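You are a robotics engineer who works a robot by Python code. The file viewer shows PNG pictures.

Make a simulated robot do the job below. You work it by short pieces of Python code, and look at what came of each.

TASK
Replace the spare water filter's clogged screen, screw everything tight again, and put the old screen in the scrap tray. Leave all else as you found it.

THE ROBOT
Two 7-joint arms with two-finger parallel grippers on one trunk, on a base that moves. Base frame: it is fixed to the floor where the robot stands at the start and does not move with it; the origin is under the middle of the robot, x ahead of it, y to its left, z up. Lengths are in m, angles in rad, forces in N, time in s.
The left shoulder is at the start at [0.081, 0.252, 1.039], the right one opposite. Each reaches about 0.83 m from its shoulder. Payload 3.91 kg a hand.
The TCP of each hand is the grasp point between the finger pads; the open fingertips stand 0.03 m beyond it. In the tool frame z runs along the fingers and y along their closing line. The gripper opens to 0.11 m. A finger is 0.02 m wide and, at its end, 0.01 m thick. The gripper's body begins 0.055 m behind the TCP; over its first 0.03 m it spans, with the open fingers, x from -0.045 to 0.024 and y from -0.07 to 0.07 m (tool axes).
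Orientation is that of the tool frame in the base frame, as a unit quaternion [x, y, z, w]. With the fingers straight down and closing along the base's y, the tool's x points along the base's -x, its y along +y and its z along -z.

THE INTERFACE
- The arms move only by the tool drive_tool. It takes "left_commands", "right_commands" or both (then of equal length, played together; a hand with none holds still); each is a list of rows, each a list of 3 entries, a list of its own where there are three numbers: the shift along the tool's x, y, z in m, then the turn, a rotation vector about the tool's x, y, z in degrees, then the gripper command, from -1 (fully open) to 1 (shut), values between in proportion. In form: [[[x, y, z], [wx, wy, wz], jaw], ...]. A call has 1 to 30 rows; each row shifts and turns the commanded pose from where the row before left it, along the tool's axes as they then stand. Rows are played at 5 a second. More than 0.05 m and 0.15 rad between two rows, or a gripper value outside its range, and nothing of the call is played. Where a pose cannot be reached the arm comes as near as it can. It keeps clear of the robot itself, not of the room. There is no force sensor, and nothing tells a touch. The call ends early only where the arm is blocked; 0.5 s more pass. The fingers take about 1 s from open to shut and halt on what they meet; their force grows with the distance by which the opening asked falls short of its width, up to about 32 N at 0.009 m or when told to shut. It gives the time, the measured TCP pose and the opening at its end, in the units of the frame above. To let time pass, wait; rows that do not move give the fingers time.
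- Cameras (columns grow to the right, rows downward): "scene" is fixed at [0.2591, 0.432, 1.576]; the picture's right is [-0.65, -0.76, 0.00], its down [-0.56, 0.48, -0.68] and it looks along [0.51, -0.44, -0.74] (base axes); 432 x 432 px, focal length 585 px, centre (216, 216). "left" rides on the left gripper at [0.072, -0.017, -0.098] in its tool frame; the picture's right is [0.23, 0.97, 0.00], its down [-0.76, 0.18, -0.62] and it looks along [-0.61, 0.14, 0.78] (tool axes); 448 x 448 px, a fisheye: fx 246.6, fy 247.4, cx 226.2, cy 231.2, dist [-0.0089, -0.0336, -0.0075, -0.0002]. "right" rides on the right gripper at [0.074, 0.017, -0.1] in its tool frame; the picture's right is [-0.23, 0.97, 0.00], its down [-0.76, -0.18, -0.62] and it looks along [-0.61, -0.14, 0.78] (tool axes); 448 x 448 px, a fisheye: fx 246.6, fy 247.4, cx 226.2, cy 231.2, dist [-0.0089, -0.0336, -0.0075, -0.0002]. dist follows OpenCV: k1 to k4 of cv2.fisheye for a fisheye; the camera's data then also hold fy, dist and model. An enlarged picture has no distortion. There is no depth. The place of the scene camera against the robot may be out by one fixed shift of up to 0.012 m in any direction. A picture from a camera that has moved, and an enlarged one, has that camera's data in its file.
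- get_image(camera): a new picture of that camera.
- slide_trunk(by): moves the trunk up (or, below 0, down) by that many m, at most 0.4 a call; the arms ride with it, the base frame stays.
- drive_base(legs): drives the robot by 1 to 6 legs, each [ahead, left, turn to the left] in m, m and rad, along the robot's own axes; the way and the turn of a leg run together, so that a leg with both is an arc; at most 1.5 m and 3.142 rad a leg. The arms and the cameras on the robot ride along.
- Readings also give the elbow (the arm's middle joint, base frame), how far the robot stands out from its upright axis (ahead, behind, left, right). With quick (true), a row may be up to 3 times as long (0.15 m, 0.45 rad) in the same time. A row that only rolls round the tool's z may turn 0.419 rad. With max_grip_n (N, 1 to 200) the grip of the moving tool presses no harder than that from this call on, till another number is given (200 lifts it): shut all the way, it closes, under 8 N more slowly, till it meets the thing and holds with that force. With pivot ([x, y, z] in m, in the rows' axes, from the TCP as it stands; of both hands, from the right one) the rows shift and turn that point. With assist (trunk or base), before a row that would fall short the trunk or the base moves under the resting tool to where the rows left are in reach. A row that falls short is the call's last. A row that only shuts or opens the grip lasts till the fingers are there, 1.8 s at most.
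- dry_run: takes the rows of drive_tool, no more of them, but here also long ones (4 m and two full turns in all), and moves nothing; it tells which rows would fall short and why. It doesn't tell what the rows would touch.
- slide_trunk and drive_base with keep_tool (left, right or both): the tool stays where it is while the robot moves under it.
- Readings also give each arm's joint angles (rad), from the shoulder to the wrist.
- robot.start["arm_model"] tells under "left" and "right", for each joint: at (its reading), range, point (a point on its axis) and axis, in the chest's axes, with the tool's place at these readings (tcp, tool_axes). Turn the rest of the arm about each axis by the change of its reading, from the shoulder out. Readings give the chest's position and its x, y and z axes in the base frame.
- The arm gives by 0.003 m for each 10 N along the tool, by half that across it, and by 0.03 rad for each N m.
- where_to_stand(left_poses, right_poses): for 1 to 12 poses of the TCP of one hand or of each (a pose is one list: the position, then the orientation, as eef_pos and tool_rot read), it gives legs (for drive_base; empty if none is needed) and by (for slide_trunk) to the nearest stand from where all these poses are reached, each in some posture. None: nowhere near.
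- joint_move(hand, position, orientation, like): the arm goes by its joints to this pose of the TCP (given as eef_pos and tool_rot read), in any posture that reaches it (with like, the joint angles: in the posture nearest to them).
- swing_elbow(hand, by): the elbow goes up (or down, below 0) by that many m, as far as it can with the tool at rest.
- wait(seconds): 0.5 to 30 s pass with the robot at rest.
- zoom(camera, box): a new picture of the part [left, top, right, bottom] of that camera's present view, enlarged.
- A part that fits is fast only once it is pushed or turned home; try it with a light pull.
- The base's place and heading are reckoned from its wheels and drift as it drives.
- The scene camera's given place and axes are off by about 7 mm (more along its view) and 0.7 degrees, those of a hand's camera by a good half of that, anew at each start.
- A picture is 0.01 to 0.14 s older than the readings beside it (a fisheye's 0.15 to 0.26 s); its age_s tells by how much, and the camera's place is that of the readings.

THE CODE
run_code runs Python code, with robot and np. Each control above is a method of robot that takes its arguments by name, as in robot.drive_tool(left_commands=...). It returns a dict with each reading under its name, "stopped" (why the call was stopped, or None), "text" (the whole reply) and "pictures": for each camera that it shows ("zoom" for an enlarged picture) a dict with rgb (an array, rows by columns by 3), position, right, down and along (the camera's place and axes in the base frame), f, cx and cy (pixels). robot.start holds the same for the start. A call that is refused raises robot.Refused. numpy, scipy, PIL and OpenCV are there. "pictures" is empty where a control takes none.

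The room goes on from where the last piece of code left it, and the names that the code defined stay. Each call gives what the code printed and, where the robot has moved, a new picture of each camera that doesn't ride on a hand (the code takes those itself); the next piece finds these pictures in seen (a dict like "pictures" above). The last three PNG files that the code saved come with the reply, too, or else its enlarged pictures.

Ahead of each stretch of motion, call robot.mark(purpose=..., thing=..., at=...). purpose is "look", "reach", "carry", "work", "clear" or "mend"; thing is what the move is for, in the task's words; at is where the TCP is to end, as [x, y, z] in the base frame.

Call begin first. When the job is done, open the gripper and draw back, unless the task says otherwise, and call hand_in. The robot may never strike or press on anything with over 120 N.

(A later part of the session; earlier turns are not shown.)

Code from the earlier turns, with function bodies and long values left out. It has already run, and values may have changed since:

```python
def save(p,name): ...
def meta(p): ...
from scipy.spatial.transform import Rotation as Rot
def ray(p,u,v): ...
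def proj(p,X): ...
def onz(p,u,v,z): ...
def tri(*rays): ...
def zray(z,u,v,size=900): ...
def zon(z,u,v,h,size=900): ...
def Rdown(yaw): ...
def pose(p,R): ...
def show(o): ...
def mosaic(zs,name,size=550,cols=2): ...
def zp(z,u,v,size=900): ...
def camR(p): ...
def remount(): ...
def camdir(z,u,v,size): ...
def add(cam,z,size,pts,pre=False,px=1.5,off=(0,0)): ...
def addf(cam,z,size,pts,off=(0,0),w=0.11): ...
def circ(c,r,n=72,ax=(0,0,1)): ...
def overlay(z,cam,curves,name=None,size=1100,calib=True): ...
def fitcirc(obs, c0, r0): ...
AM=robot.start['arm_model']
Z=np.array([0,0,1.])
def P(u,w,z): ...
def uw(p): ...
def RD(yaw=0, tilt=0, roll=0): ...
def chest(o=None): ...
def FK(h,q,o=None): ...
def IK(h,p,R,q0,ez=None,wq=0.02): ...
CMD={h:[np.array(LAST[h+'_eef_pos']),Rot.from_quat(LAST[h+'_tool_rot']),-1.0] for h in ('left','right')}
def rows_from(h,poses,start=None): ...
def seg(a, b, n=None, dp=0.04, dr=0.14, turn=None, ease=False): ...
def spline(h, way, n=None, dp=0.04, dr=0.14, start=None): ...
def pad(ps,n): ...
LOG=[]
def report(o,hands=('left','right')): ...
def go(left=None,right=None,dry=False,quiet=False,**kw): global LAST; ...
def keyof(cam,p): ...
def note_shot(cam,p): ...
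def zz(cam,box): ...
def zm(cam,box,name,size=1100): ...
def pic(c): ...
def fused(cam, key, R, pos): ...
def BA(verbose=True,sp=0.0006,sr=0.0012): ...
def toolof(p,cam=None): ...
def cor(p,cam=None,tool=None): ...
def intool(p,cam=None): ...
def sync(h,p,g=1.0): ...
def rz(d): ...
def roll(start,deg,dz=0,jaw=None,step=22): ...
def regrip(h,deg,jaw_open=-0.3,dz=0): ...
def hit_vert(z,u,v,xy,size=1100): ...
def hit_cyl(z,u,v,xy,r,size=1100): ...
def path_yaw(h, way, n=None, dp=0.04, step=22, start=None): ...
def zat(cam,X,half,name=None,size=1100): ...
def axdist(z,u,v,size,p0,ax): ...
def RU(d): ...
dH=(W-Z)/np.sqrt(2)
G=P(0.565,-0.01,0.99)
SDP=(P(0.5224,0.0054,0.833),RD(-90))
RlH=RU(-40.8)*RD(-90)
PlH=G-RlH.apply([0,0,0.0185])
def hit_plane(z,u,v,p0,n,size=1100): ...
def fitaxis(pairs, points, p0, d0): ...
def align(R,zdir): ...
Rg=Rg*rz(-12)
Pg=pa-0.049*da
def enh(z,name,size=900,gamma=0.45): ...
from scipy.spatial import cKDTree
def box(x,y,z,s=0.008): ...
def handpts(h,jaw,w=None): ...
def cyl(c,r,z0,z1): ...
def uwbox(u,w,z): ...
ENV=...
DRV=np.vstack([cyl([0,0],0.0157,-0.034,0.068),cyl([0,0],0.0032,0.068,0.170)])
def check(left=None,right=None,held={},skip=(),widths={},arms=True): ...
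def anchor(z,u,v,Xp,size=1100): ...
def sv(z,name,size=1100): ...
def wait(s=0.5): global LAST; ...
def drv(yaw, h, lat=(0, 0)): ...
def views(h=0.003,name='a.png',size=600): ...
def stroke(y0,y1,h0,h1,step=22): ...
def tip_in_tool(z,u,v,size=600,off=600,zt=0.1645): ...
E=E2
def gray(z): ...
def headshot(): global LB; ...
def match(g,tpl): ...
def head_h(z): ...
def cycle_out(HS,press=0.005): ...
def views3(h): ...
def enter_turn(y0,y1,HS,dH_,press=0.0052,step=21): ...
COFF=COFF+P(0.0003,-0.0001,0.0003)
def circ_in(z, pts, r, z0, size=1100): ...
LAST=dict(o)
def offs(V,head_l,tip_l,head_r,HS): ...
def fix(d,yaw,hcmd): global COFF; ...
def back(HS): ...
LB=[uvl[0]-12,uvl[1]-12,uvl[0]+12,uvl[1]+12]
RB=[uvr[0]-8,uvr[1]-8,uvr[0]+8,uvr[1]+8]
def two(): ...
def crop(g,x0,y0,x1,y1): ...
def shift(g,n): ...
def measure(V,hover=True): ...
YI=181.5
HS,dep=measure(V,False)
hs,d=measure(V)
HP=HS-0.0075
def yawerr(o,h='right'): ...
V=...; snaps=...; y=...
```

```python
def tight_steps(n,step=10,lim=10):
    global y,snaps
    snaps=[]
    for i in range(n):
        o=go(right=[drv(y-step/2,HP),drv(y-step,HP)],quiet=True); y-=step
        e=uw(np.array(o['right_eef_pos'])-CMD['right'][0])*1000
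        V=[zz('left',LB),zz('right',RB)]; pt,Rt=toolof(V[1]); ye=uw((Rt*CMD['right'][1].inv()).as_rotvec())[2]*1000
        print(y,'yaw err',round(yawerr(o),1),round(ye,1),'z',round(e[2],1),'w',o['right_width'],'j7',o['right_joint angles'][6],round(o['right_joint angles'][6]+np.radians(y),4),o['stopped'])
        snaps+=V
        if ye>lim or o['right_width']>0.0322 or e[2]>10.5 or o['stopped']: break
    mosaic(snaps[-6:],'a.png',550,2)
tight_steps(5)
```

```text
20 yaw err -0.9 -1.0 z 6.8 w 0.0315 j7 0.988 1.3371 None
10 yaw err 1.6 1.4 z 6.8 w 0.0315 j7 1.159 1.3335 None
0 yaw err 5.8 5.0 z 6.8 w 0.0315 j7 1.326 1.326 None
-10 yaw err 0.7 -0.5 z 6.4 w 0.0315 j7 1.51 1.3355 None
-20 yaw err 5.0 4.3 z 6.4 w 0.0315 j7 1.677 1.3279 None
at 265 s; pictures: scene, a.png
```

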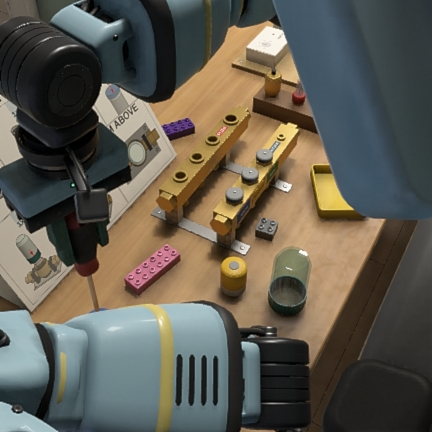

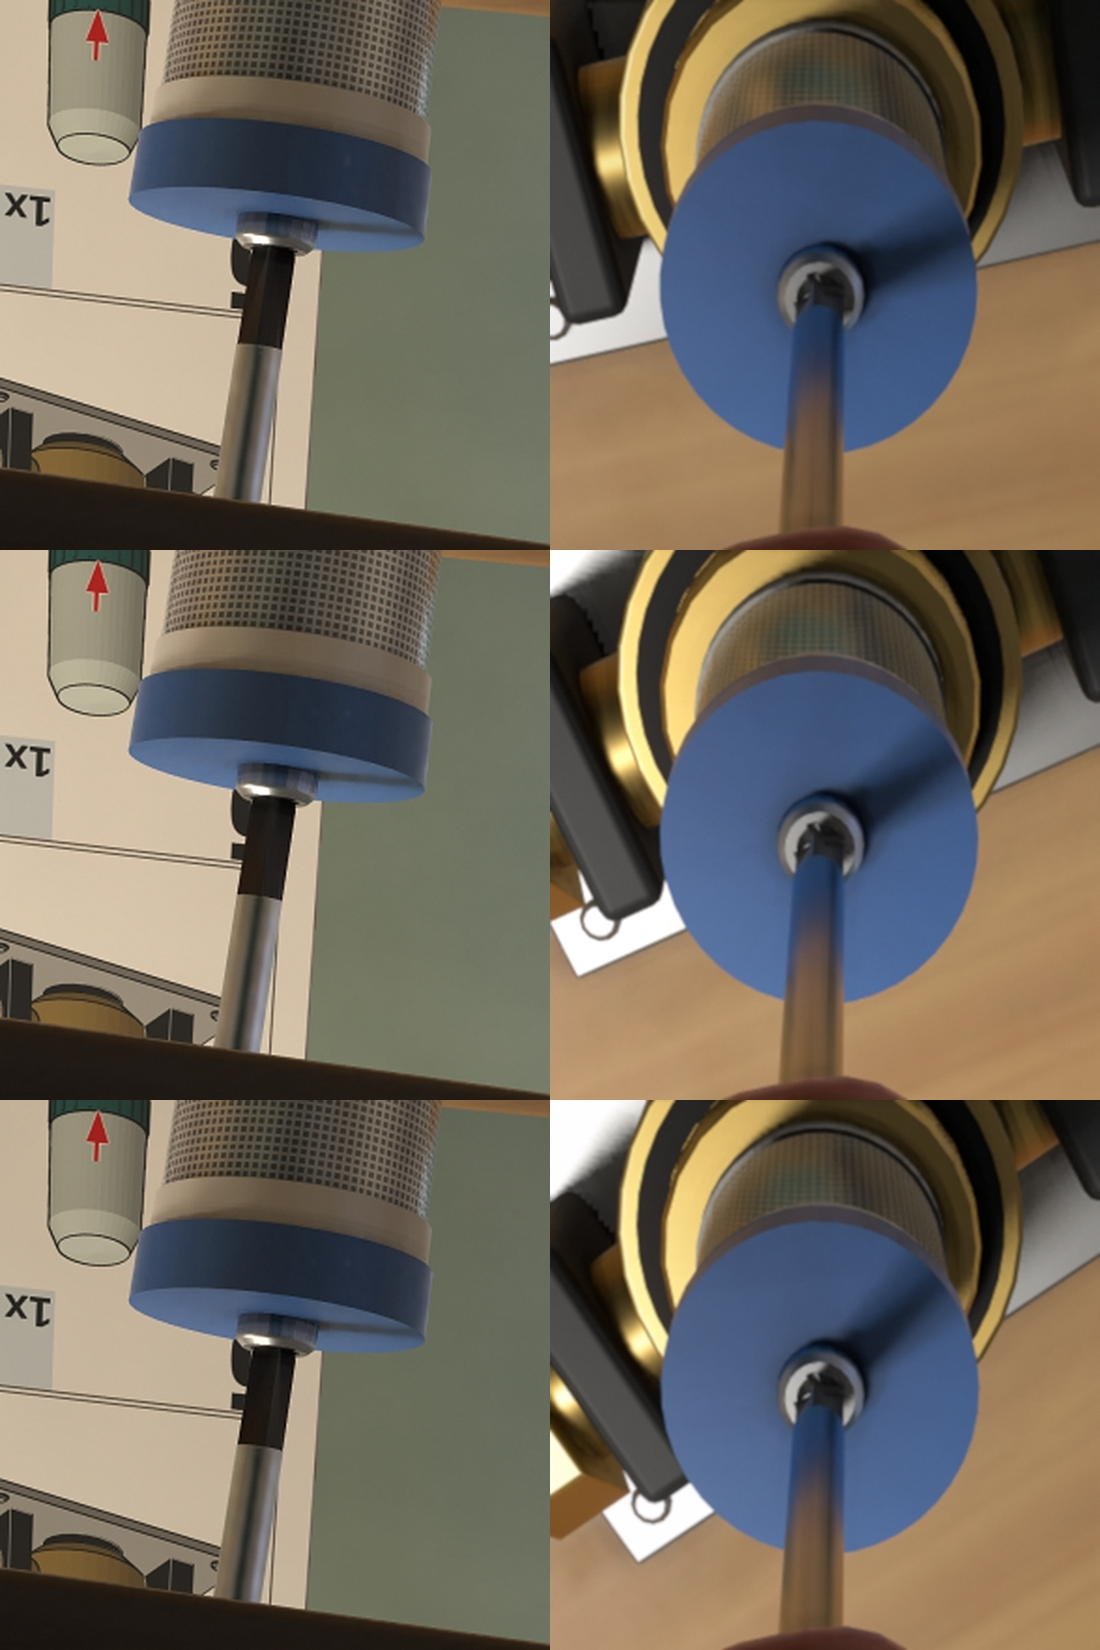

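```python
robot.mark(purpose="work", thing="screw that holds the screen", at=list(map(float,CMD['right'][0])))
tight_steps(3,step=10,lim=16)
```

```text
-30 yaw err 13.4 12.5 z 7.6 w 0.0315 j7 1.848 1.3244 None
-40 yaw err 10.5 10.8 z 7.6 w 0.0315 j7 2.021 1.3229 None
-50 yaw err 17.4 17.7 z 7.6 w 0.0315 j7 2.185 1.3123 None
at 267 s; pictures: scene, a.png
```

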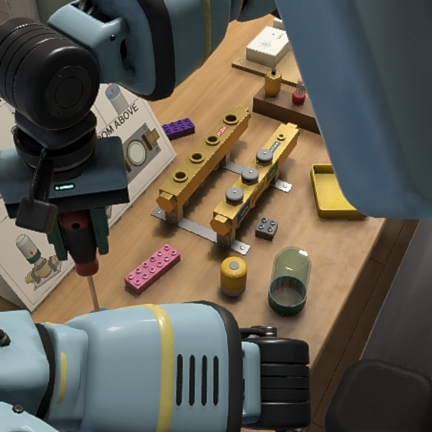

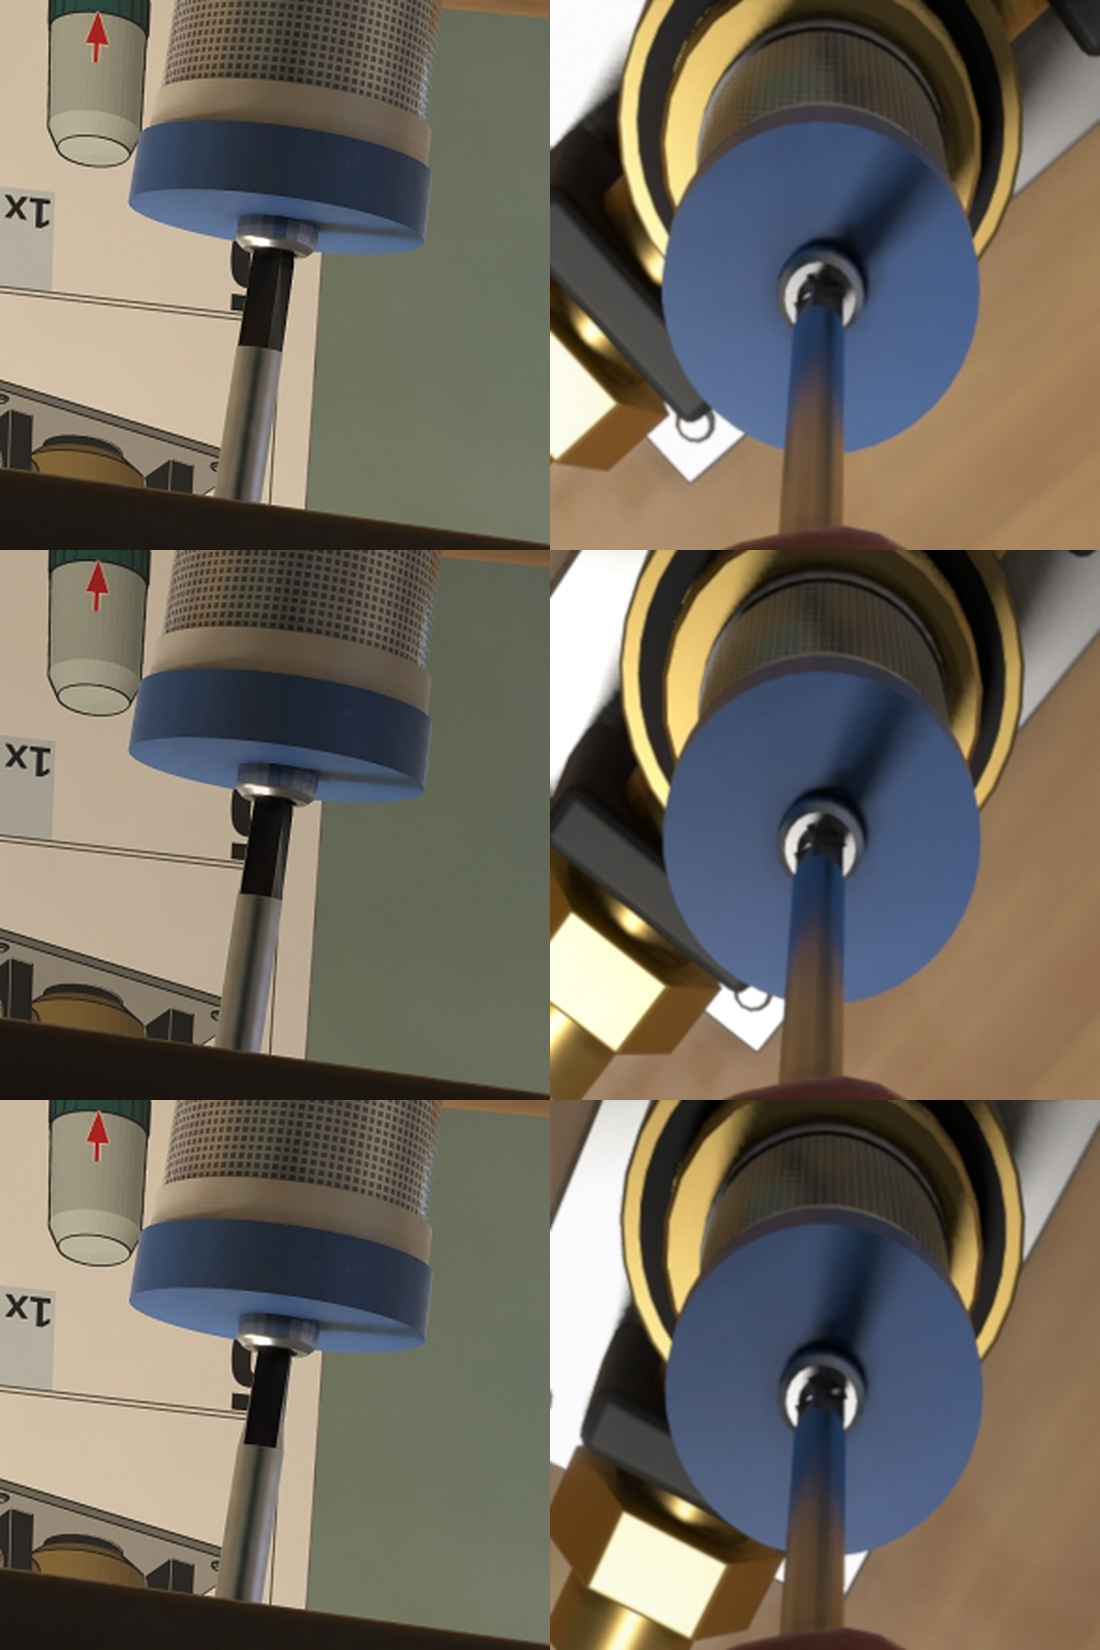

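```python
from PIL import Image
ims=[]
for k,s in enumerate(snaps):
    a=np.asarray(s['rgb']).astype('uint8'); H=a.shape[0]
    if k%2==0: c=a[int(.34*H):int(.58*H),int(.38*H):int(.62*H)]
    else: c=a[int(.41*H):int(.65*H),int(.37*H):int(.61*H)]
    c=(255*(c/255.)**0.6).astype('uint8')
    ims.append(np.array(Image.fromarray(c).resize((560,560),Image.LANCZOS)))
Image.fromarray(np.vstack([np.hstack(ims[0::2]),np.hstack(ims[1::2])])).save('a.png')
for t,d in LOG[-45:]:
    p,R,pm,Rm=d['right']; yw=np.degrees(uw((R*RD(0).inv()).as_rotvec())[2])
    print(round(t,1),round(yw),'lag',round(uw((Rm*R.inv()).as_rotvec())[2]*1000,1),'dz',round((pm-p)[2]*1000,1))
```

```text
139.8 -121 lag -7.6 dz 4.3
146.0 107 lag -5.0 dz 2.3
148.8 107 lag -1.8 dz 2.7
151.1 107 lag -1.8 dz 2.9
154.7 107 lag -2.4 dz 3.4
156.7 107 lag -1.8 dz 2.9
160.0 107 lag -1.8 dz 3.0
161.9 107 lag -1.8 dz 2.9
163.7 107 lag -1.8 dz 2.9
166.6 107 lag -1.8 dz 3.1
172.4 107 lag -1.8 dz 2.9
174.1 107 lag -1.8 dz 2.9
176.2 107 lag -1.8 dz 2.8
181.5 107 lag -1.8 dz 3.2
183.8 107 lag -2.4 dz 1.7
185.5 107 lag -1.8 dz 2.4
188.8 107 lag -1.8 dz 2.4
190.5 107 lag -1.8 dz 2.4
193.0 107 lag -1.8 dz 2.1
195.5 107 lag -1.8 dz 2.4
201.3 -119 lag -5.6 dz 3.4
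206.9 -89 lag -10.9 dz 5.2
210.9 -167 lag -9.0 dz 4.1
215.8 -89 lag -10.9 dz 5.6
219.9 -179 lag -10.2 dz 3.4
224.5 -89 lag -13.7 dz 5.6
228.5 -179 lag -7.8 dz 3.8
233.2 -89 lag -6.5 dz 5.3
237.2 -179 lag -12.1 dz 2.7
241.9 -89 lag -13.7 dz 4.2
246.0 -179 lag -8.2 dz 2.8
250.6 -89 lag -10.9 dz 4.4
254.4 -179 lag -10.2 dz 4.2
258.0 60 lag -3.8 dz 6.9
259.3 50 lag -3.3 dz 6.9
260.1 40 lag -4.2 dz 6.8
260.9 30 lag -4.2 dz 8.8
261.7 20 lag -0.9 dz 6.8
262.5 10 lag 1.6 dz 6.8
263.2 0 lag 5.8 dz 6.8
264.2 -10 lag 0.7 dz 6.4
265.3 -20 lag 5.0 dz 6.4
266.0 -30 lag 13.4 dz 7.6
266.7 -40 lag 10.5 dz 7.6
267.5 -50 lag 17.4 dz 7.6
at 267 s; pictures: a.png
```

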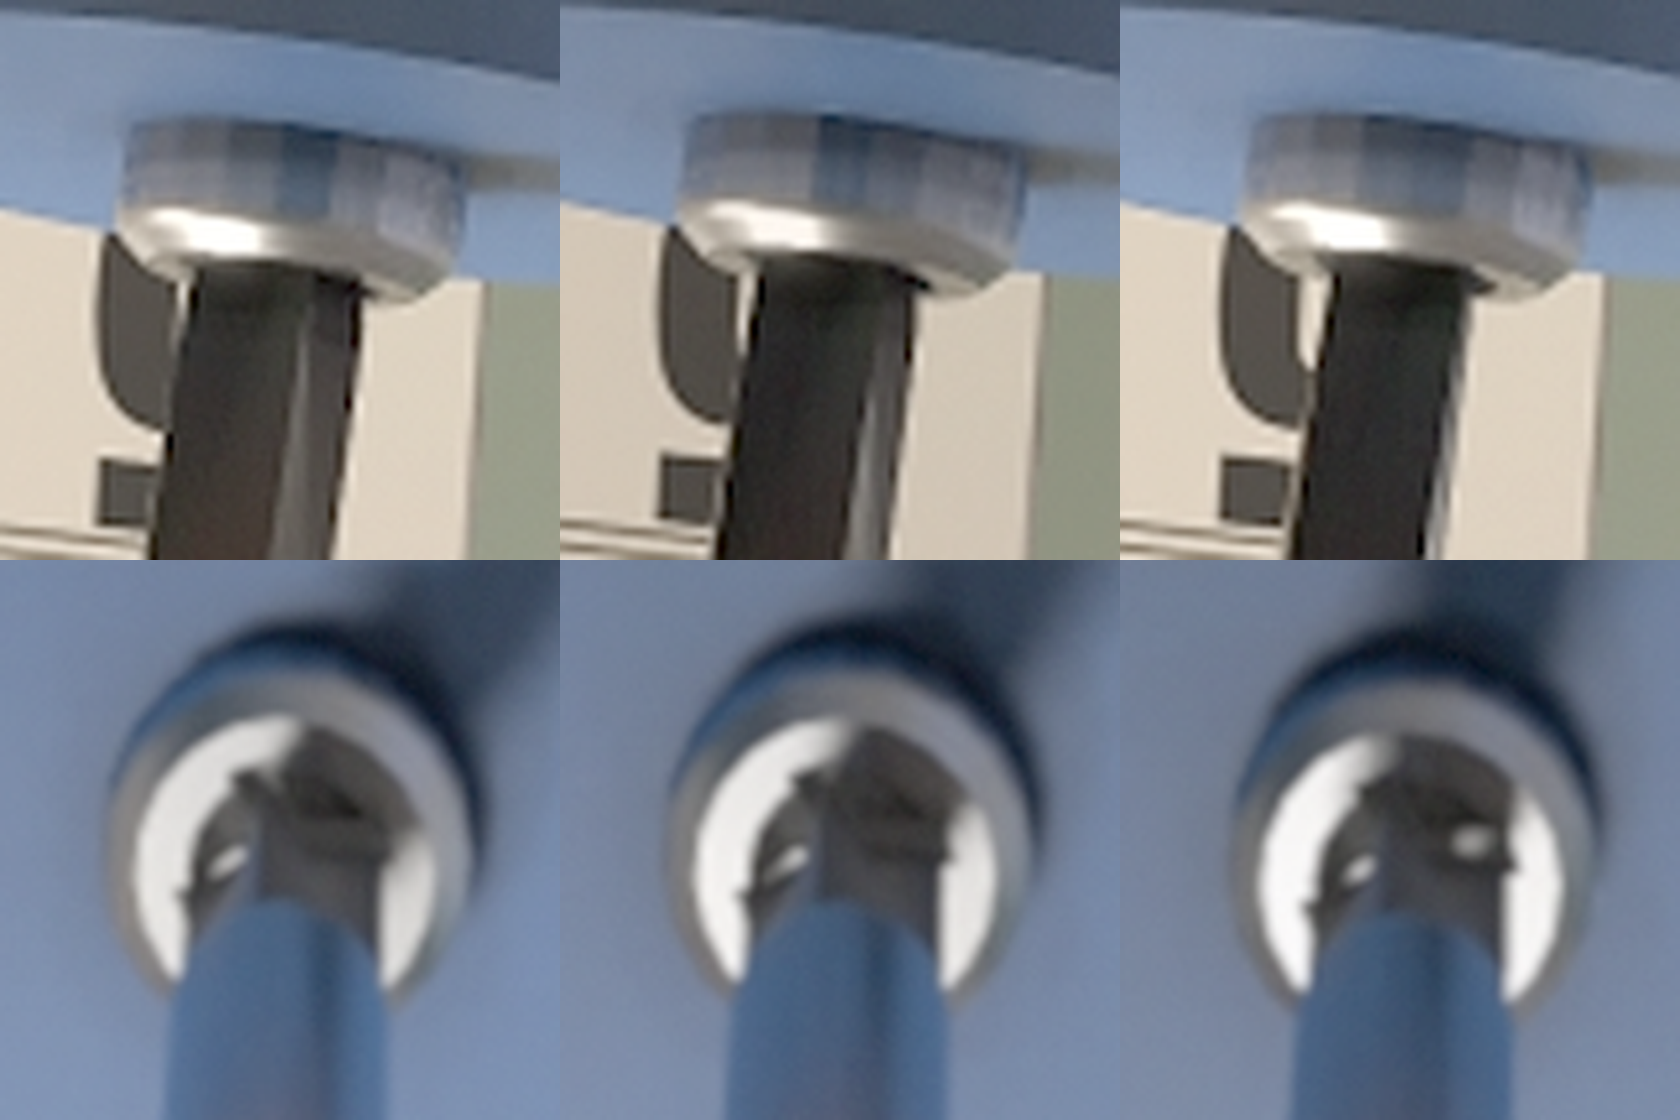

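```python
for t,d in LOG[:-45]:
    p,R,pm,Rm=d['right']; yw=np.degrees(uw((R*RD(0).inv()).as_rotvec())[2])
    print(round(t,1),round(yw),'lag',round(uw((Rm*R.inv()).as_rotvec())[2]*1000,1),'dz',round((pm-p)[2]*1000,1),np.round(uw(p),4))
```

```text
8.1 -85 lag 3.1 dz -0.1 [0.713 0.02  1.015]
9.4 -87 lag 3.0 dz 0.4 [0.7106 0.0199 0.928 ]
11.5 -47 lag 2.4 dz 0.0 [0.7106 0.0199 0.928 ]
14.9 -121 lag 5.2 dz 0.1 [0.7106 0.0199 0.9305]
19.5 -87 lag -2.5 dz -0.2 [0.7106 0.0199 0.9305]
23.0 -121 lag 0.9 dz -1.4 [0.7106 0.0199 0.935 ]
27.5 -87 lag -2.5 dz 0.7 [0.7106 0.0199 0.932 ]
31.0 -121 lag 0.9 dz -2.1 [0.7106 0.0199 0.9355]
35.5 -87 lag -9.7 dz -0.1 [0.7106 0.0199 0.9335]
39.0 -121 lag 0.9 dz -0.6 [0.7106 0.0199 0.937 ]
43.5 -87 lag -4.2 dz -0.7 [0.7106 0.0199 0.9355]
47.0 -121 lag -4.8 dz 1.1 [0.7106 0.0199 0.9393]
53.0 40 lag -6.7 dz 0.7 [ 0.555  -0.22    0.8688]
57.7 -85 lag -5.3 dz 1.3 [ 0.565  -0.1196  1.0996]
59.6 -85 lag -5.7 dz 1.0 [ 0.565  -0.1196  1.0996]
61.7 -85 lag -5.7 dz 1.0 [ 0.565  -0.1196  1.0996]
63.3 -73 lag -1.2 dz 0.9 [ 0.5653 -0.0445  1.0247]
64.2 -73 lag -1.6 dz 0.9 [ 0.5653 -0.0445  1.0247]
67.9 -91 lag -4.8 dz 0.5 [0.7107 0.0206 1.1305]
69.4 -91 lag -4.8 dz 0.4 [0.7081 0.0239 1.116 ]
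70.8 -91 lag -4.8 dz 2.9 [0.709  0.0234 1.11  ]
72.9 -43 lag -6.2 dz 2.3 [0.7077 0.0218 1.1098]
77.0 -121 lag -4.8 dz 3.1 [0.7103 0.0237 1.1105]
81.3 -35 lag -1.8 dz -1.1 [0.7076 0.0214 1.117 ]
85.5 -121 lag -7.6 dz 1.3 [0.7098 0.0238 1.1115]
89.8 -35 lag -1.8 dz 1.2 [0.7084 0.0218 1.1119]
92.8 -121 lag -7.6 dz 0.9 [0.7098 0.0238 1.1127]
96.6 -35 lag 0.2 dz 2.0 [0.7084 0.0218 1.1126]
99.7 -121 lag -4.8 dz 2.1 [0.7098 0.0238 1.1134]
103.6 -35 lag -1.8 dz 2.8 [0.7084 0.0218 1.1134]
106.8 -121 lag -1.9 dz 1.8 [0.7098 0.0238 1.1142]
110.8 -35 lag -1.8 dz 3.1 [0.7084 0.0218 1.1139]
113.8 -121 lag -1.9 dz 1.7 [0.7098 0.0238 1.1145]
117.8 -44 lag -5.3 dz 1.5 [0.7084 0.0221 1.1217]
121.6 -121 lag -4.8 dz 3.8 [0.7098 0.0238 1.1149]
125.9 -85 lag -1.4 dz 2.1 [0.7089 0.0233 1.1205]
130.8 -121 lag -4.8 dz 5.2 [0.7093 0.0229 1.1125]
132.1 -121 lag -4.8 dz 2.5 [0.7093 0.0229 1.1237]
135.8 -38 lag -2.1 dz 2.8 [0.7076 0.0211 1.1189]
at 267 s; pictures: none, as the robot has not moved
```

```python
print('E',E,'COFF',COFF)
print('Pg',uw(Pg),'Rg z',uw(Rg.apply([0,0,1])),'x',uw(Rg.apply([1,0,0])),'y',uw(Rg.apply([0,1,0])))
print('PlH',uw(PlH),'z',uw(RlH.apply([0,0,1])),'x',uw(RlH.apply([1,0,0])),'y',uw(RlH.apply([0,1,0])))
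print('G',uw(G),'dH',uw(dH))
print('SDP',uw(SDP[0]),uw(SDP[1].apply([0,0,1])),uw(SDP[1].apply([1,0,0])))
print(ENV.keys()); print(DRV.min(0),DRV.max(0))
print(LAST['left_joint angles'],LAST['right_joint angles'],LAST['left_elbow'] if 'left_elbow' in LAST else LAST.keys())
for t,d in LOG:
    if 47<t<69:
        print(round(t,1),[ (h,np.round(uw(d[h][0]),4),np.round(uw(d[h][2]),4),np.round(uw(d[h][3].apply([0,0,1])),3)) for h in d])
```

```text
E [-0.0013  0.0012  0.1675] COFF [0.0019 0.0018 0.0033]
Pg [ 0.5653 -0.0445  1.0247] Rg z [-0.02    0.7154 -0.6984] x [-0.2078  0.6803  0.7029] y [0.978  0.1592 0.135 ]
PlH [0.565  0.0021 1.004 ] z [-0.     -0.6534 -0.757 ] x [-0.      0.757  -0.6534] y [ 1.  0. -0.]
G [ 0.565 -0.01   0.99 ] dH [-0.      0.7071 -0.7071]
SDP [0.5224 0.0054 0.833 ] [ 0.  0. -1.] [-0.  1.  0.]
dict_keys(['card', 'pram', 'filter', 'bowl', 'yellow', 'block', 'old'])
[-0.0157 -0.0157 -0.034 ] [0.0157 0.0157 0.17  ]
[2.084, 0.099, -2.21, 2.386, 0.712, -1.318, 2.257] [2.08, 0.204, -1.653, 1.548, 1.803, -1.539, 2.185] [0.4752, 0.474, 1.2901]
53.0 [('left', array([0.5358, 0.0603, 1.0655]), array([0.5357, 0.0603, 1.0654]), array([ 0.204, -0.03 , -0.978])), ('right', array([ 0.555 , -0.22  ,  0.8688]), array([ 0.5541, -0.2201,  0.8695]), array([-0.002, -0.002, -1.   ]))]
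57.7 [('left', array([0.5224, 0.0065, 0.89  ]), array([0.5229, 0.0078, 0.8899]), array([-0.001, -0.003, -1.   ])), ('right', array([ 0.565 , -0.1196,  1.0996]), array([ 0.5647, -0.1194,  1.1009]), array([ 0.001,  0.708, -0.707]))]
59.6 [('left', array([0.5224, 0.0054, 0.833 ]), array([0.5227, 0.0051, 0.8324]), array([-0.001, -0.003, -1.   ])), ('right', array([ 0.565 , -0.1196,  1.0996]), array([ 0.5646, -0.1196,  1.1006]), array([ 0.002,  0.706, -0.708]))]
61.7 [('left', array([0.565 , 0.0021, 1.004 ]), array([0.5649, 0.0023, 1.0043]), array([ 0.   , -0.652, -0.758])), ('right', array([ 0.565 , -0.1196,  1.0996]), array([ 0.5647, -0.1195,  1.1006]), array([ 0.002,  0.706, -0.708]))]
63.3 [('left', array([0.565 , 0.0021, 1.004 ]), array([0.5648, 0.0023, 1.004 ]), array([ 0.   , -0.652, -0.758])), ('right', array([ 0.5653, -0.0445,  1.0247]), array([ 0.5661, -0.0447,  1.0256]), array([-0.021,  0.712, -0.701]))]
64.2 [('left', array([0.565 , 0.0021, 1.004 ]), array([0.5652, 0.0023, 1.0041]), array([ 0.003, -0.651, -0.759])), ('right', array([ 0.5653, -0.0445,  1.0247]), array([ 0.5658, -0.0448,  1.0256]), array([-0.021,  0.714, -0.7  ]))]
67.9 [('left', array([0.605, 0.05 , 0.965]), array([0.6049, 0.0492, 0.9636]), array([ 0.536, -0.2  , -0.82 ])), ('right', array([0.7107, 0.0206, 1.1305]), array([0.7118, 0.0203, 1.131 ]), array([ 0.003, -0.001, -1.   ]))]
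at 267 s; pictures: none, as the robot has not moved
```

```python
lift=[drv(y+2,HP+0.004),drv(y+2,HS+0.02)]
zl=RlH.apply([0,0,1])
PRE_L=(PlH-0.05*zl,RlH,-0.1)
print(uw(lift[-1][0]))
OFFR=np.array(COFF)*np.array([0.7,0.7,1.0])
def mkR():
    Rm=Slerp([0,1],Rot.concatenate([lift[-1][1],Rg]))
    return lift+spline('right',[(P(0.695,-0.01,1.135),Rm(0.3),1),(P(0.65,-0.065,1.065),Rm(0.85),1),(P(0.61,-0.055,1.028),Rg,1),(Pg-OFFR,Rg,1)],start=lift[-1])
from scipy.spatial.transform import Slerp
pr=mkR()
pl=spline('left',[(P(0.555,0.06,1.01),Slerp([0,1],Rot.concatenate([CMD['left'][1],RlH]))(0.4),-0.1),(P(0.56,0.06,1.06),RlH,-0.1),PRE_L])
print(len(pr),len(pl))
check(pl,pr,held={'right':DRV},widths={'right':0.0315},skip=())
for i,(p,R,j) in enumerate(pr): print(i,np.round(uw(p),3),np.round(uw(p+R.apply(E)),3))
go(left=pl,right=pr,dry=True);
```

```text
[0.7066 0.0199 1.1323]
11 11
{('right', 'filter'): (0.004, 0), 'hands': (0.025, 10)}
0 [0.707 0.02  1.109] [0.708 0.02  0.941]
1 [0.707 0.02  1.132] [0.708 0.02  0.965]
2 [0.702 0.006 1.135] [0.699 0.024 0.968]
3 [ 0.696 -0.007  1.135] [0.69  0.028 0.971]
4 [ 0.689 -0.023  1.13 ] [0.681 0.03  0.972]
5 [ 0.68  -0.041  1.114] [0.67  0.029 0.963]
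6 [ 0.668 -0.057  1.092] [0.659 0.03  0.949]
7 [ 0.653 -0.065  1.069] [0.647 0.037 0.936]
8 [ 0.631 -0.061  1.043] [0.627 0.052 0.919]
9 [ 0.6   -0.053  1.026] [0.599 0.066 0.908]
10 [ 0.564 -0.045  1.021] [0.562 0.074 0.904]
11 rows: left hand would fall short: row 3, 4, 5, 6 (row 3: joint 4 at its end (1 is at the shoulder); short by 0.015 m and 0.122 rad; another posture of the arm reaches the last pose; with assist the robot looks for a place from which the rows are in reach)
at 267 s; pictures: scene
```

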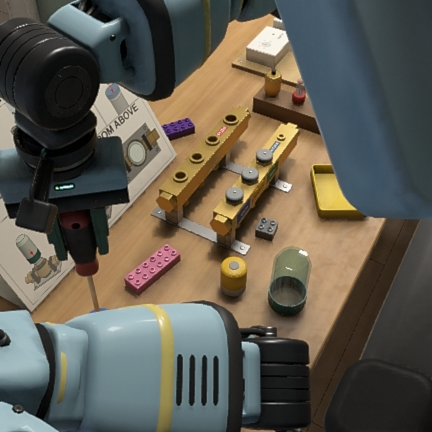

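```python
SL=Slerp([0,1],Rot.concatenate([CMD['left'][1],RlH]))
pl=spline('left',[(P(0.575,0.05,0.975),SL(0.4),-0.1),(P(0.572,0.05,1.02),SL(0.85),-0.1),PRE_L])
print(len(pl))
check(pl,pr,held={'right':DRV},widths={'right':0.0315},skip=())
q=np.array(LAST['left_joint angles'])
for p,R,j in pl:
    q,e1,e2,J=IK('left',p,R,q); print(np.round(q,2),round(e1,4),np.round(uw(J[3]),3))
print(AM['left']['range'])
go(left=pl,right=pr,dry=True);
```

```text
10
{('left', 'card'): (0.038, 4), ('right', 'filter'): (0.004, 0), 'hands': (0.025, 10)}
[ 2.12  0.15 -2.25  2.41  0.63 -1.22  2.17] 0.0 [0.607 0.297 1.3  ]
[ 2.15  0.19 -2.28  2.43  0.55 -1.12  2.08] 0.0 [0.602 0.314 1.31 ]
[ 2.19  0.24 -2.32  2.45  0.49 -1.    1.99] 0.0 [0.597 0.329 1.321]
[ 2.23  0.28 -2.35  2.45  0.43 -0.88  1.91] 0.0 [0.59  0.344 1.332]
[ 2.28  0.31 -2.38  2.45  0.39 -0.74  1.82] 0.0 [0.583 0.355 1.345]
[ 2.33  0.34 -2.42  2.44  0.35 -0.6   1.75] 0.0 [0.574 0.365 1.359]
[ 2.39  0.36 -2.45  2.42  0.32 -0.45  1.68] 0.0 [0.564 0.371 1.374]
[ 2.45  0.37 -2.47  2.4   0.28 -0.29  1.62] 0.0 [0.555 0.375 1.389]
[ 2.5   0.37 -2.49  2.37  0.24 -0.15  1.58] 0.0 [0.547 0.375 1.402]
[ 2.54  0.34 -2.47  2.33  0.22 -0.02  1.55] 0.0 [0.542 0.365 1.415]
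[[-1.15192, 2.96706], [-0.40143, 2.56563], [-2.56563, 2.56563], [0.03491, 2.51327], [-2.86234, 2.86234], [-2.00713, 2.00713], [-3.00197, 3.00197]]
11 rows: every row is in reach
at 267 s; pictures: scene
```

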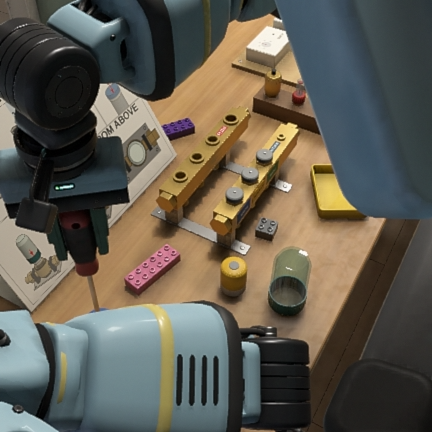

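```python
robot.mark(purpose="carry", thing="screwdriver", at=list(map(float,Pg)))
o=go(left=pl,right=pr); wait()
zl_=zz('left',[60,60,390,390]); zr_=zz('right',[60,60,390,390])
mosaic([zl_,zr_],'a.png',850,2)
pt,Rt=toolof(zr_); print(uw(pt),uw(Rt.apply([0,0,1])),uw(pt+Rt.apply(E)))
pt2,Rt2=toolof(zl_); print(uw(pt2),uw(Rt2.apply([0,0,1])))
```

```text
t 270.4 stopped None trunk [-0.479, 0.035]
left uwz [0.5639 0.0342 1.0435] err mm [-1.1 -0.6  1.6] rot err mrad [-1.2 -1.6 -2.1] width 0.0612 q [2.55, 0.349, -2.47, 2.344, 0.454, -0.021, 1.318] elbow [0.5432 0.3677 1.4138]
right uwz [ 0.5642 -0.0444  1.0251] err mm [0.7 0.9 3.7] rot err mrad [ 3.4 -3.2 -8.5] width 0.0315 q [1.642, 0.93, -1.611, 2.374, 1.492, -0.728, 2.744] elbow [ 0.5019 -0.4819  1.1798]
[ 0.5642 -0.0441  1.0251] [-0.0127  0.7181 -0.6958] [0.5635 0.0755 0.9078]
[0.563  0.0346 1.0434] [ 0.0004 -0.6538 -0.7567]
at 271 s; pictures: scene, a.png
```

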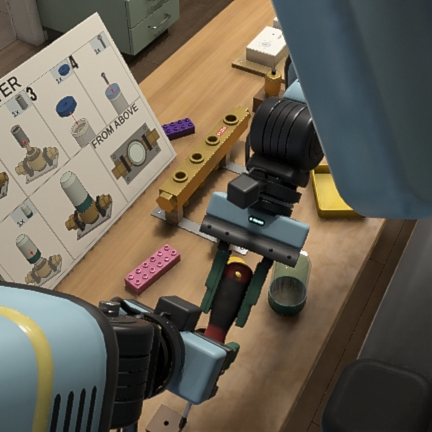

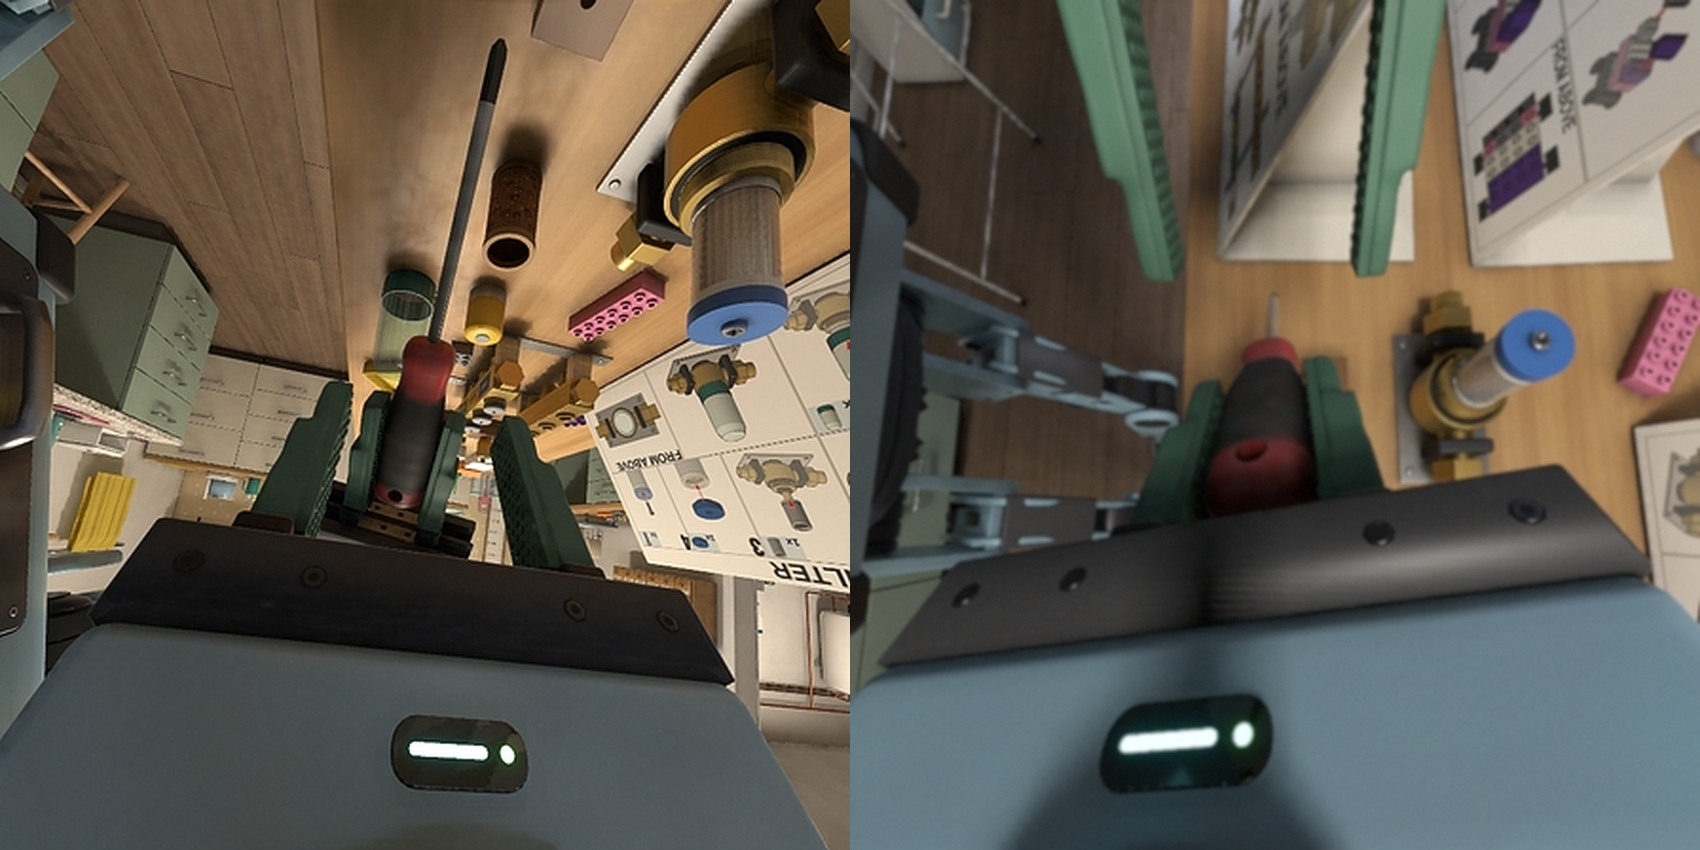

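```python
robot.mark(purpose="reach", thing="screwdriver", at=list(map(float,PlH)))
tgt=PlH+P(0.0003,0,0)
pl=[(tgt-0.025*zl,RlH,0.1),(tgt-0.006*zl,RlH,0.2),(tgt,RlH,0.25),(tgt,RlH,1)]
o=go(left=pl,max_grip_n=200); wait()
zl_=zz('left',[110,60,340,290]); zr_=zz('right',[110,80,340,310])
mosaic([zl_,zr_],'a.png',850,2)
print(LAST['left_width'],LAST['right_width'])
```

```text
t 272.4 stopped None trunk [-0.479, 0.035]
left uwz [0.5652 0.0023 1.003 ] err mm [-0.1  0.3 -1. ] rot err mrad [ 0.3 -0.5 -2.5] width 0.0268 q [2.375, 0.269, -2.395, 2.265, 0.443, -0.129, 1.307] elbow [0.5757 0.3392 1.3702]
0.0267 0.0315
at 273 s; pictures: scene, a.png
```

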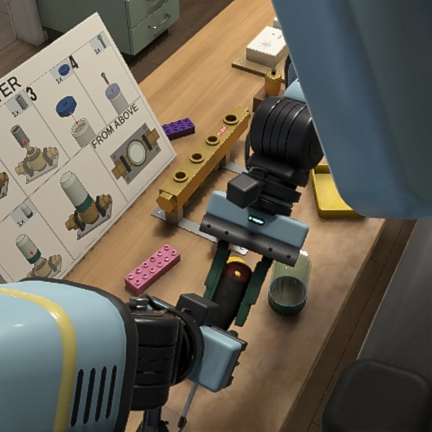

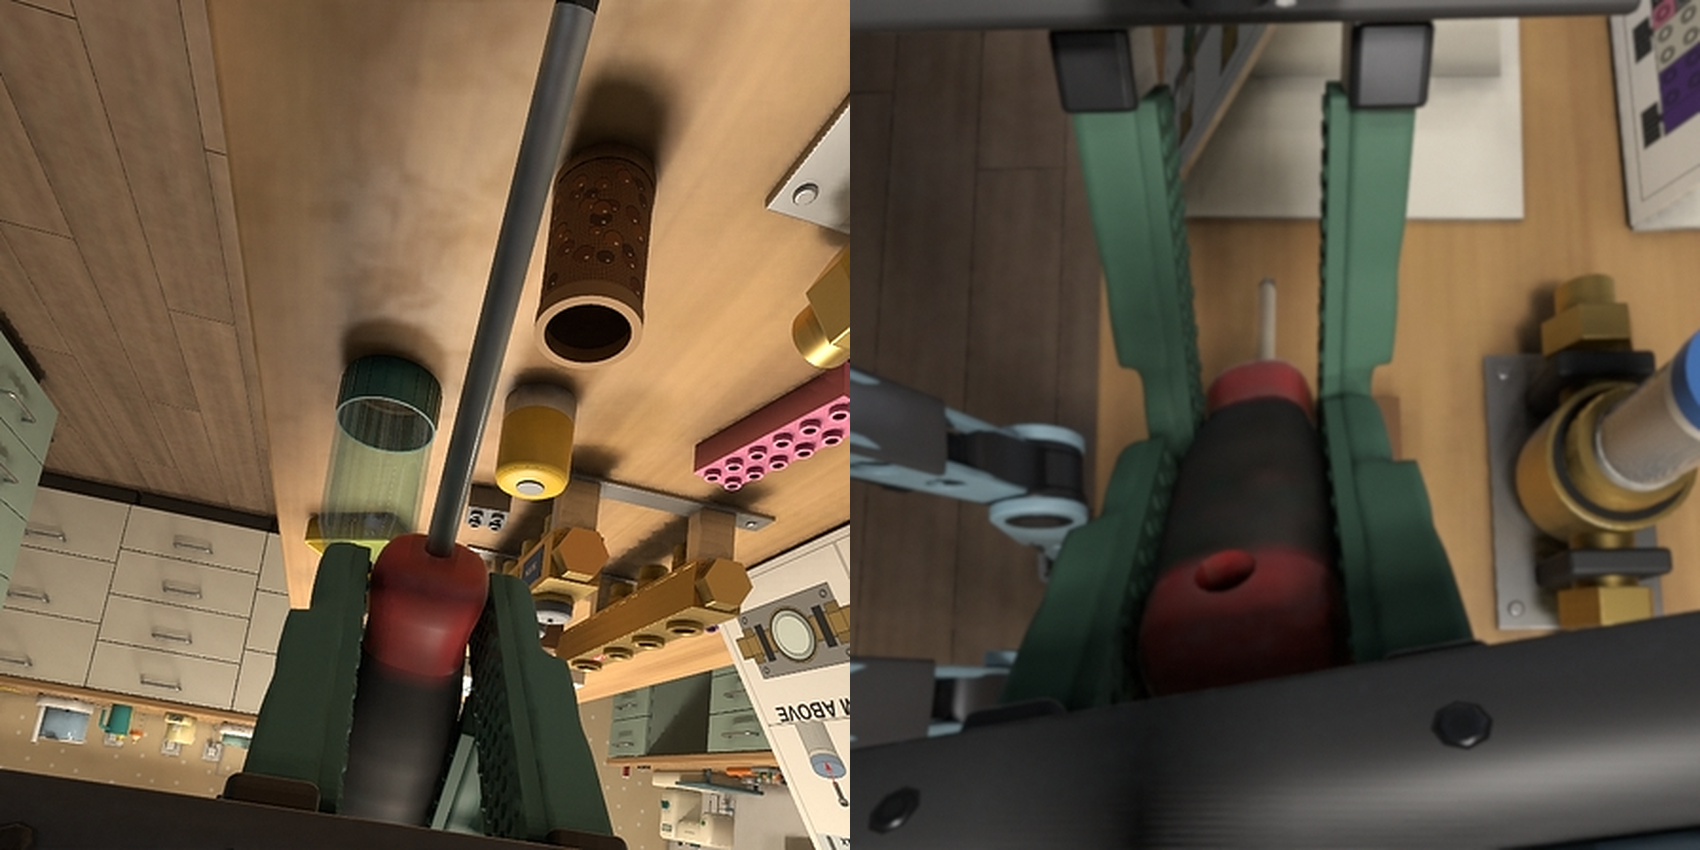

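```python
sync('right',zr_); sync('left',zl_)
p0,R0_,_=CMD['right']; zr=R0_.apply([0,0,1])
BOWLP=P(0.5543,-0.2201,0.869)
YB=40
RB_=RD(YB)
SR=Slerp([0,1],Rot.concatenate([R0_,RB_]))
s0=[(p0,R0_,-0.05),(p0-0.02*zr,R0_,-0.05),(p0-0.055*zr,R0_,-0.05)]
pr=s0+spline('right',[(p0-0.09*zr,SR(0.04),-0.1),(P(0.56,-0.17,1.09),SR(0.35),-0.5),(P(0.555,-0.215,1.02),SR(0.8),-0.5),(BOWLP+Z*0.085,RB_,-0.5)],start=s0[-1])
pL,RL,_=CMD['left']
SL=Slerp([0,1],Rot.concatenate([RL,SDP[1]]))
hold=[(pL,RL,1)]*5
pl=hold+spline('left',[(P(0.545,0.004,0.965),SL(0.55),1),(P(0.5235,0.0054,0.89),SL(0.97),1),(SDP[0]+Z*0.02,SDP[1],1)],dp=0.03,dr=0.11)+[(SDP[0]+Z*0.008,SDP[1],1),(SDP[0]+Z*0.003,SDP[1],1)]
DRVL=RL.inv().apply(R0_.apply(DRV)+p0-pL)
print(len(pr),len(pl))
check(pl,pr,held={'left':DRVL},widths={'left':0.0267})
for i,(p,R,j) in enumerate(pl): 
    c=R.apply(DRVL)+p; print(i,np.round(uw(p),3),'low',round(c[:,2].min(),4), np.round(uw(p+R.apply(RL.inv().apply(R0_.apply(E)+p0-pL))),3))
go(left=pl,right=pr,dry=True);
```

```text
19 15
{('left', 'card'): (0.043, 14), ('left', 'block'): (0.038, 18), ('left', 'old'): (0.032, 18), ('left', 'table'): (0.002, 18), ('right', 'bowl'): (0.021, 18), 'hands': (0.007, 0)}
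0 [0.565 0.002 1.004] low 0.9037 [0.565 0.075 0.907]
1 [0.565 0.002 1.004] low 0.9037 [0.565 0.075 0.907]
2 [0.565 0.002 1.004] low 0.9037 [0.565 0.075 0.907]
3 [0.565 0.002 1.004] low 0.9037 [0.565 0.075 0.907]
4 [0.565 0.002 1.004] low 0.9037 [0.565 0.075 0.907]
5 [0.561 0.002 0.999] low 0.9073 [0.56  0.085 0.911]
6 [0.556 0.003 0.99 ] low 0.9068 [0.555 0.095 0.91 ]
7 [0.55  0.004 0.977] low 0.9038 [0.549 0.103 0.907]
8 [0.544 0.004 0.962] low 0.8995 [0.543 0.11  0.902]
9 [0.535 0.005 0.939] low 0.8879 [0.534 0.116 0.891]
10 [0.526 0.005 0.91 ] low 0.871 [0.526 0.121 0.874]
11 [0.523 0.005 0.881] low 0.8468 [0.522 0.124 0.854]
12 [0.522 0.005 0.853] low 0.8187 [0.522 0.124 0.828]
13 [0.522 0.005 0.841] low 0.8067 [0.522 0.124 0.816]
14 [0.522 0.005 0.836] low 0.8017 [0.522 0.124 0.811]
19 rows: every row is in reach
at 273 s; pictures: scene
```

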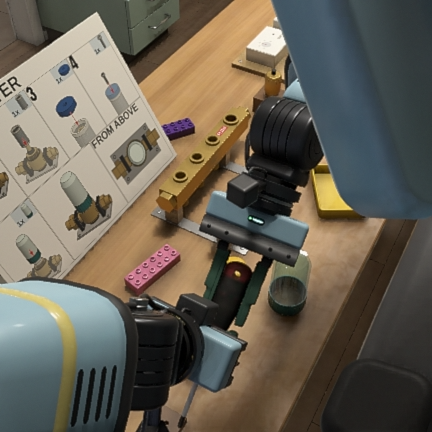

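```python
pl=pl+[(SDP[0]+Z*0.0008,SDP[1],1)]
robot.mark(purpose="carry", thing="screwdriver", at=list(map(float,SDP[0])))
o=go(left=pl,right=pr); wait()
zl_=zz('left',[90,20,360,290]); zr_=zz('right',[110,80,340,310])
mosaic([zl_,zr_],'a.png',850,2)
print(LAST['left_width'],LAST['right_width'])
```

```text
t 279.8 stopped None trunk [-0.479, 0.035]
left uwz [0.5222 0.0065 0.8347] err mm [-0.2  1.1  0.9] rot err mrad [-1.6 -1.1  2.1] width 0.0267 q [1.515, 0.154, -1.927, 1.948, 1.11, -1.335, 0.342] elbow [0.5971 0.2939 1.1075]
right uwz [ 0.5547 -0.2188  0.9548] err mm [0.4 1.3 0.8] rot err mrad [-1.6 -2.3  6.4] width 0.0824 q [1.628, 1.075, -1.653, 2.421, 1.299, -1.473, 0.661] elbow [ 0.4625 -0.5107  1.1848]
0.0267 0.0824
at 280 s; pictures: scene, a.png
```

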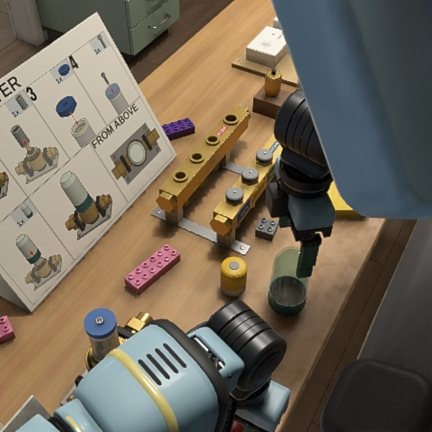

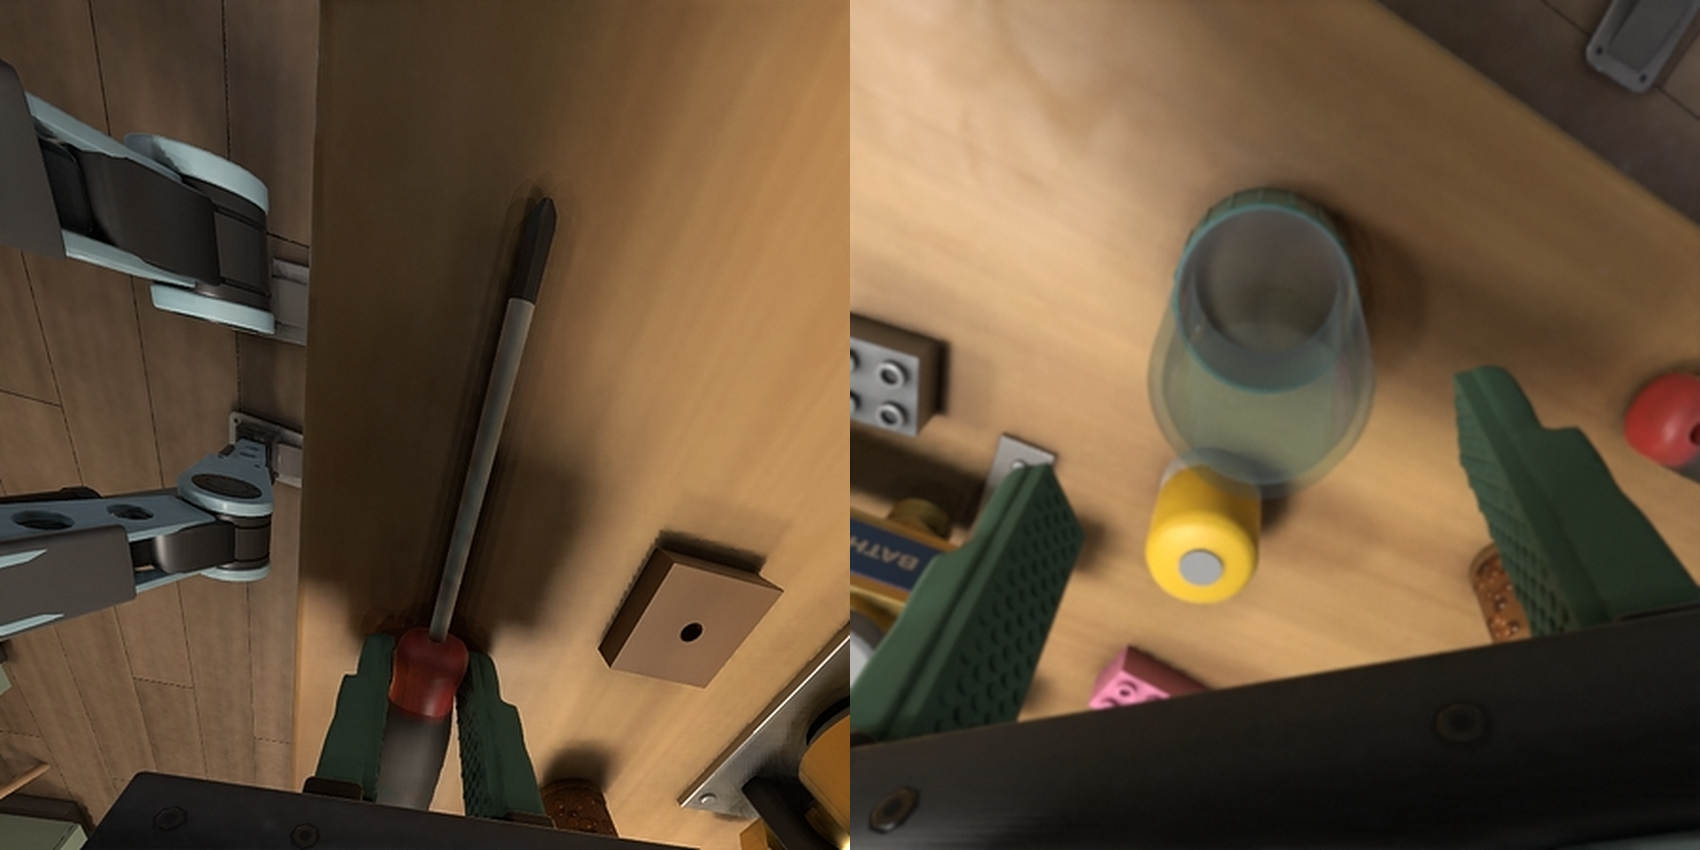

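```python
c=ENV['card']; cu=np.array([uw(x) for x in c]); top=cu[cu[:,2]>1.05]; print(top.min(0),top.max(0))
q=np.array(LAST['left_joint angles']); pp,RR,J=FK('left',q)
print([np.round(uw(x),3) for x in J])
a=np.vstack([np.linspace(J[1],J[3],30),np.linspace(J[3],J[5],30)]); d,i=cKDTree(c).query(a); print(d.min(),uw(a[d.argmin()]),uw(c[i[d.argmin()]]))
L_=pic('left'); R_=pic('right'); S_=zz('scene',[0,282,150,432])
mosaic([L_,R_,S_],'a.png',600,3)
s0_=robot.start['pictures']['scene']['rgb']; Image.fromarray(np.asarray(s0_).astype('uint8')).resize((864,864),Image.LANCZOS).save('b.png')
```

```text
[0.6613 0.17   1.0514] [0.665 0.598 1.058]
[array([0.283, 0.201, 1.225]), array([0.283, 0.271, 1.225]), array([0.376, 0.286, 1.194]), array([0.595, 0.294, 1.108]), array([0.59 , 0.198, 1.073]), array([0.523, 0.006, 1.024]), array([0.522, 0.007, 0.969])]
0.08612452215115221 [0.5952 0.2943 1.1084] [0.665  0.2933 1.058 ]
at 280 s; pictures: a.png, b.png
```

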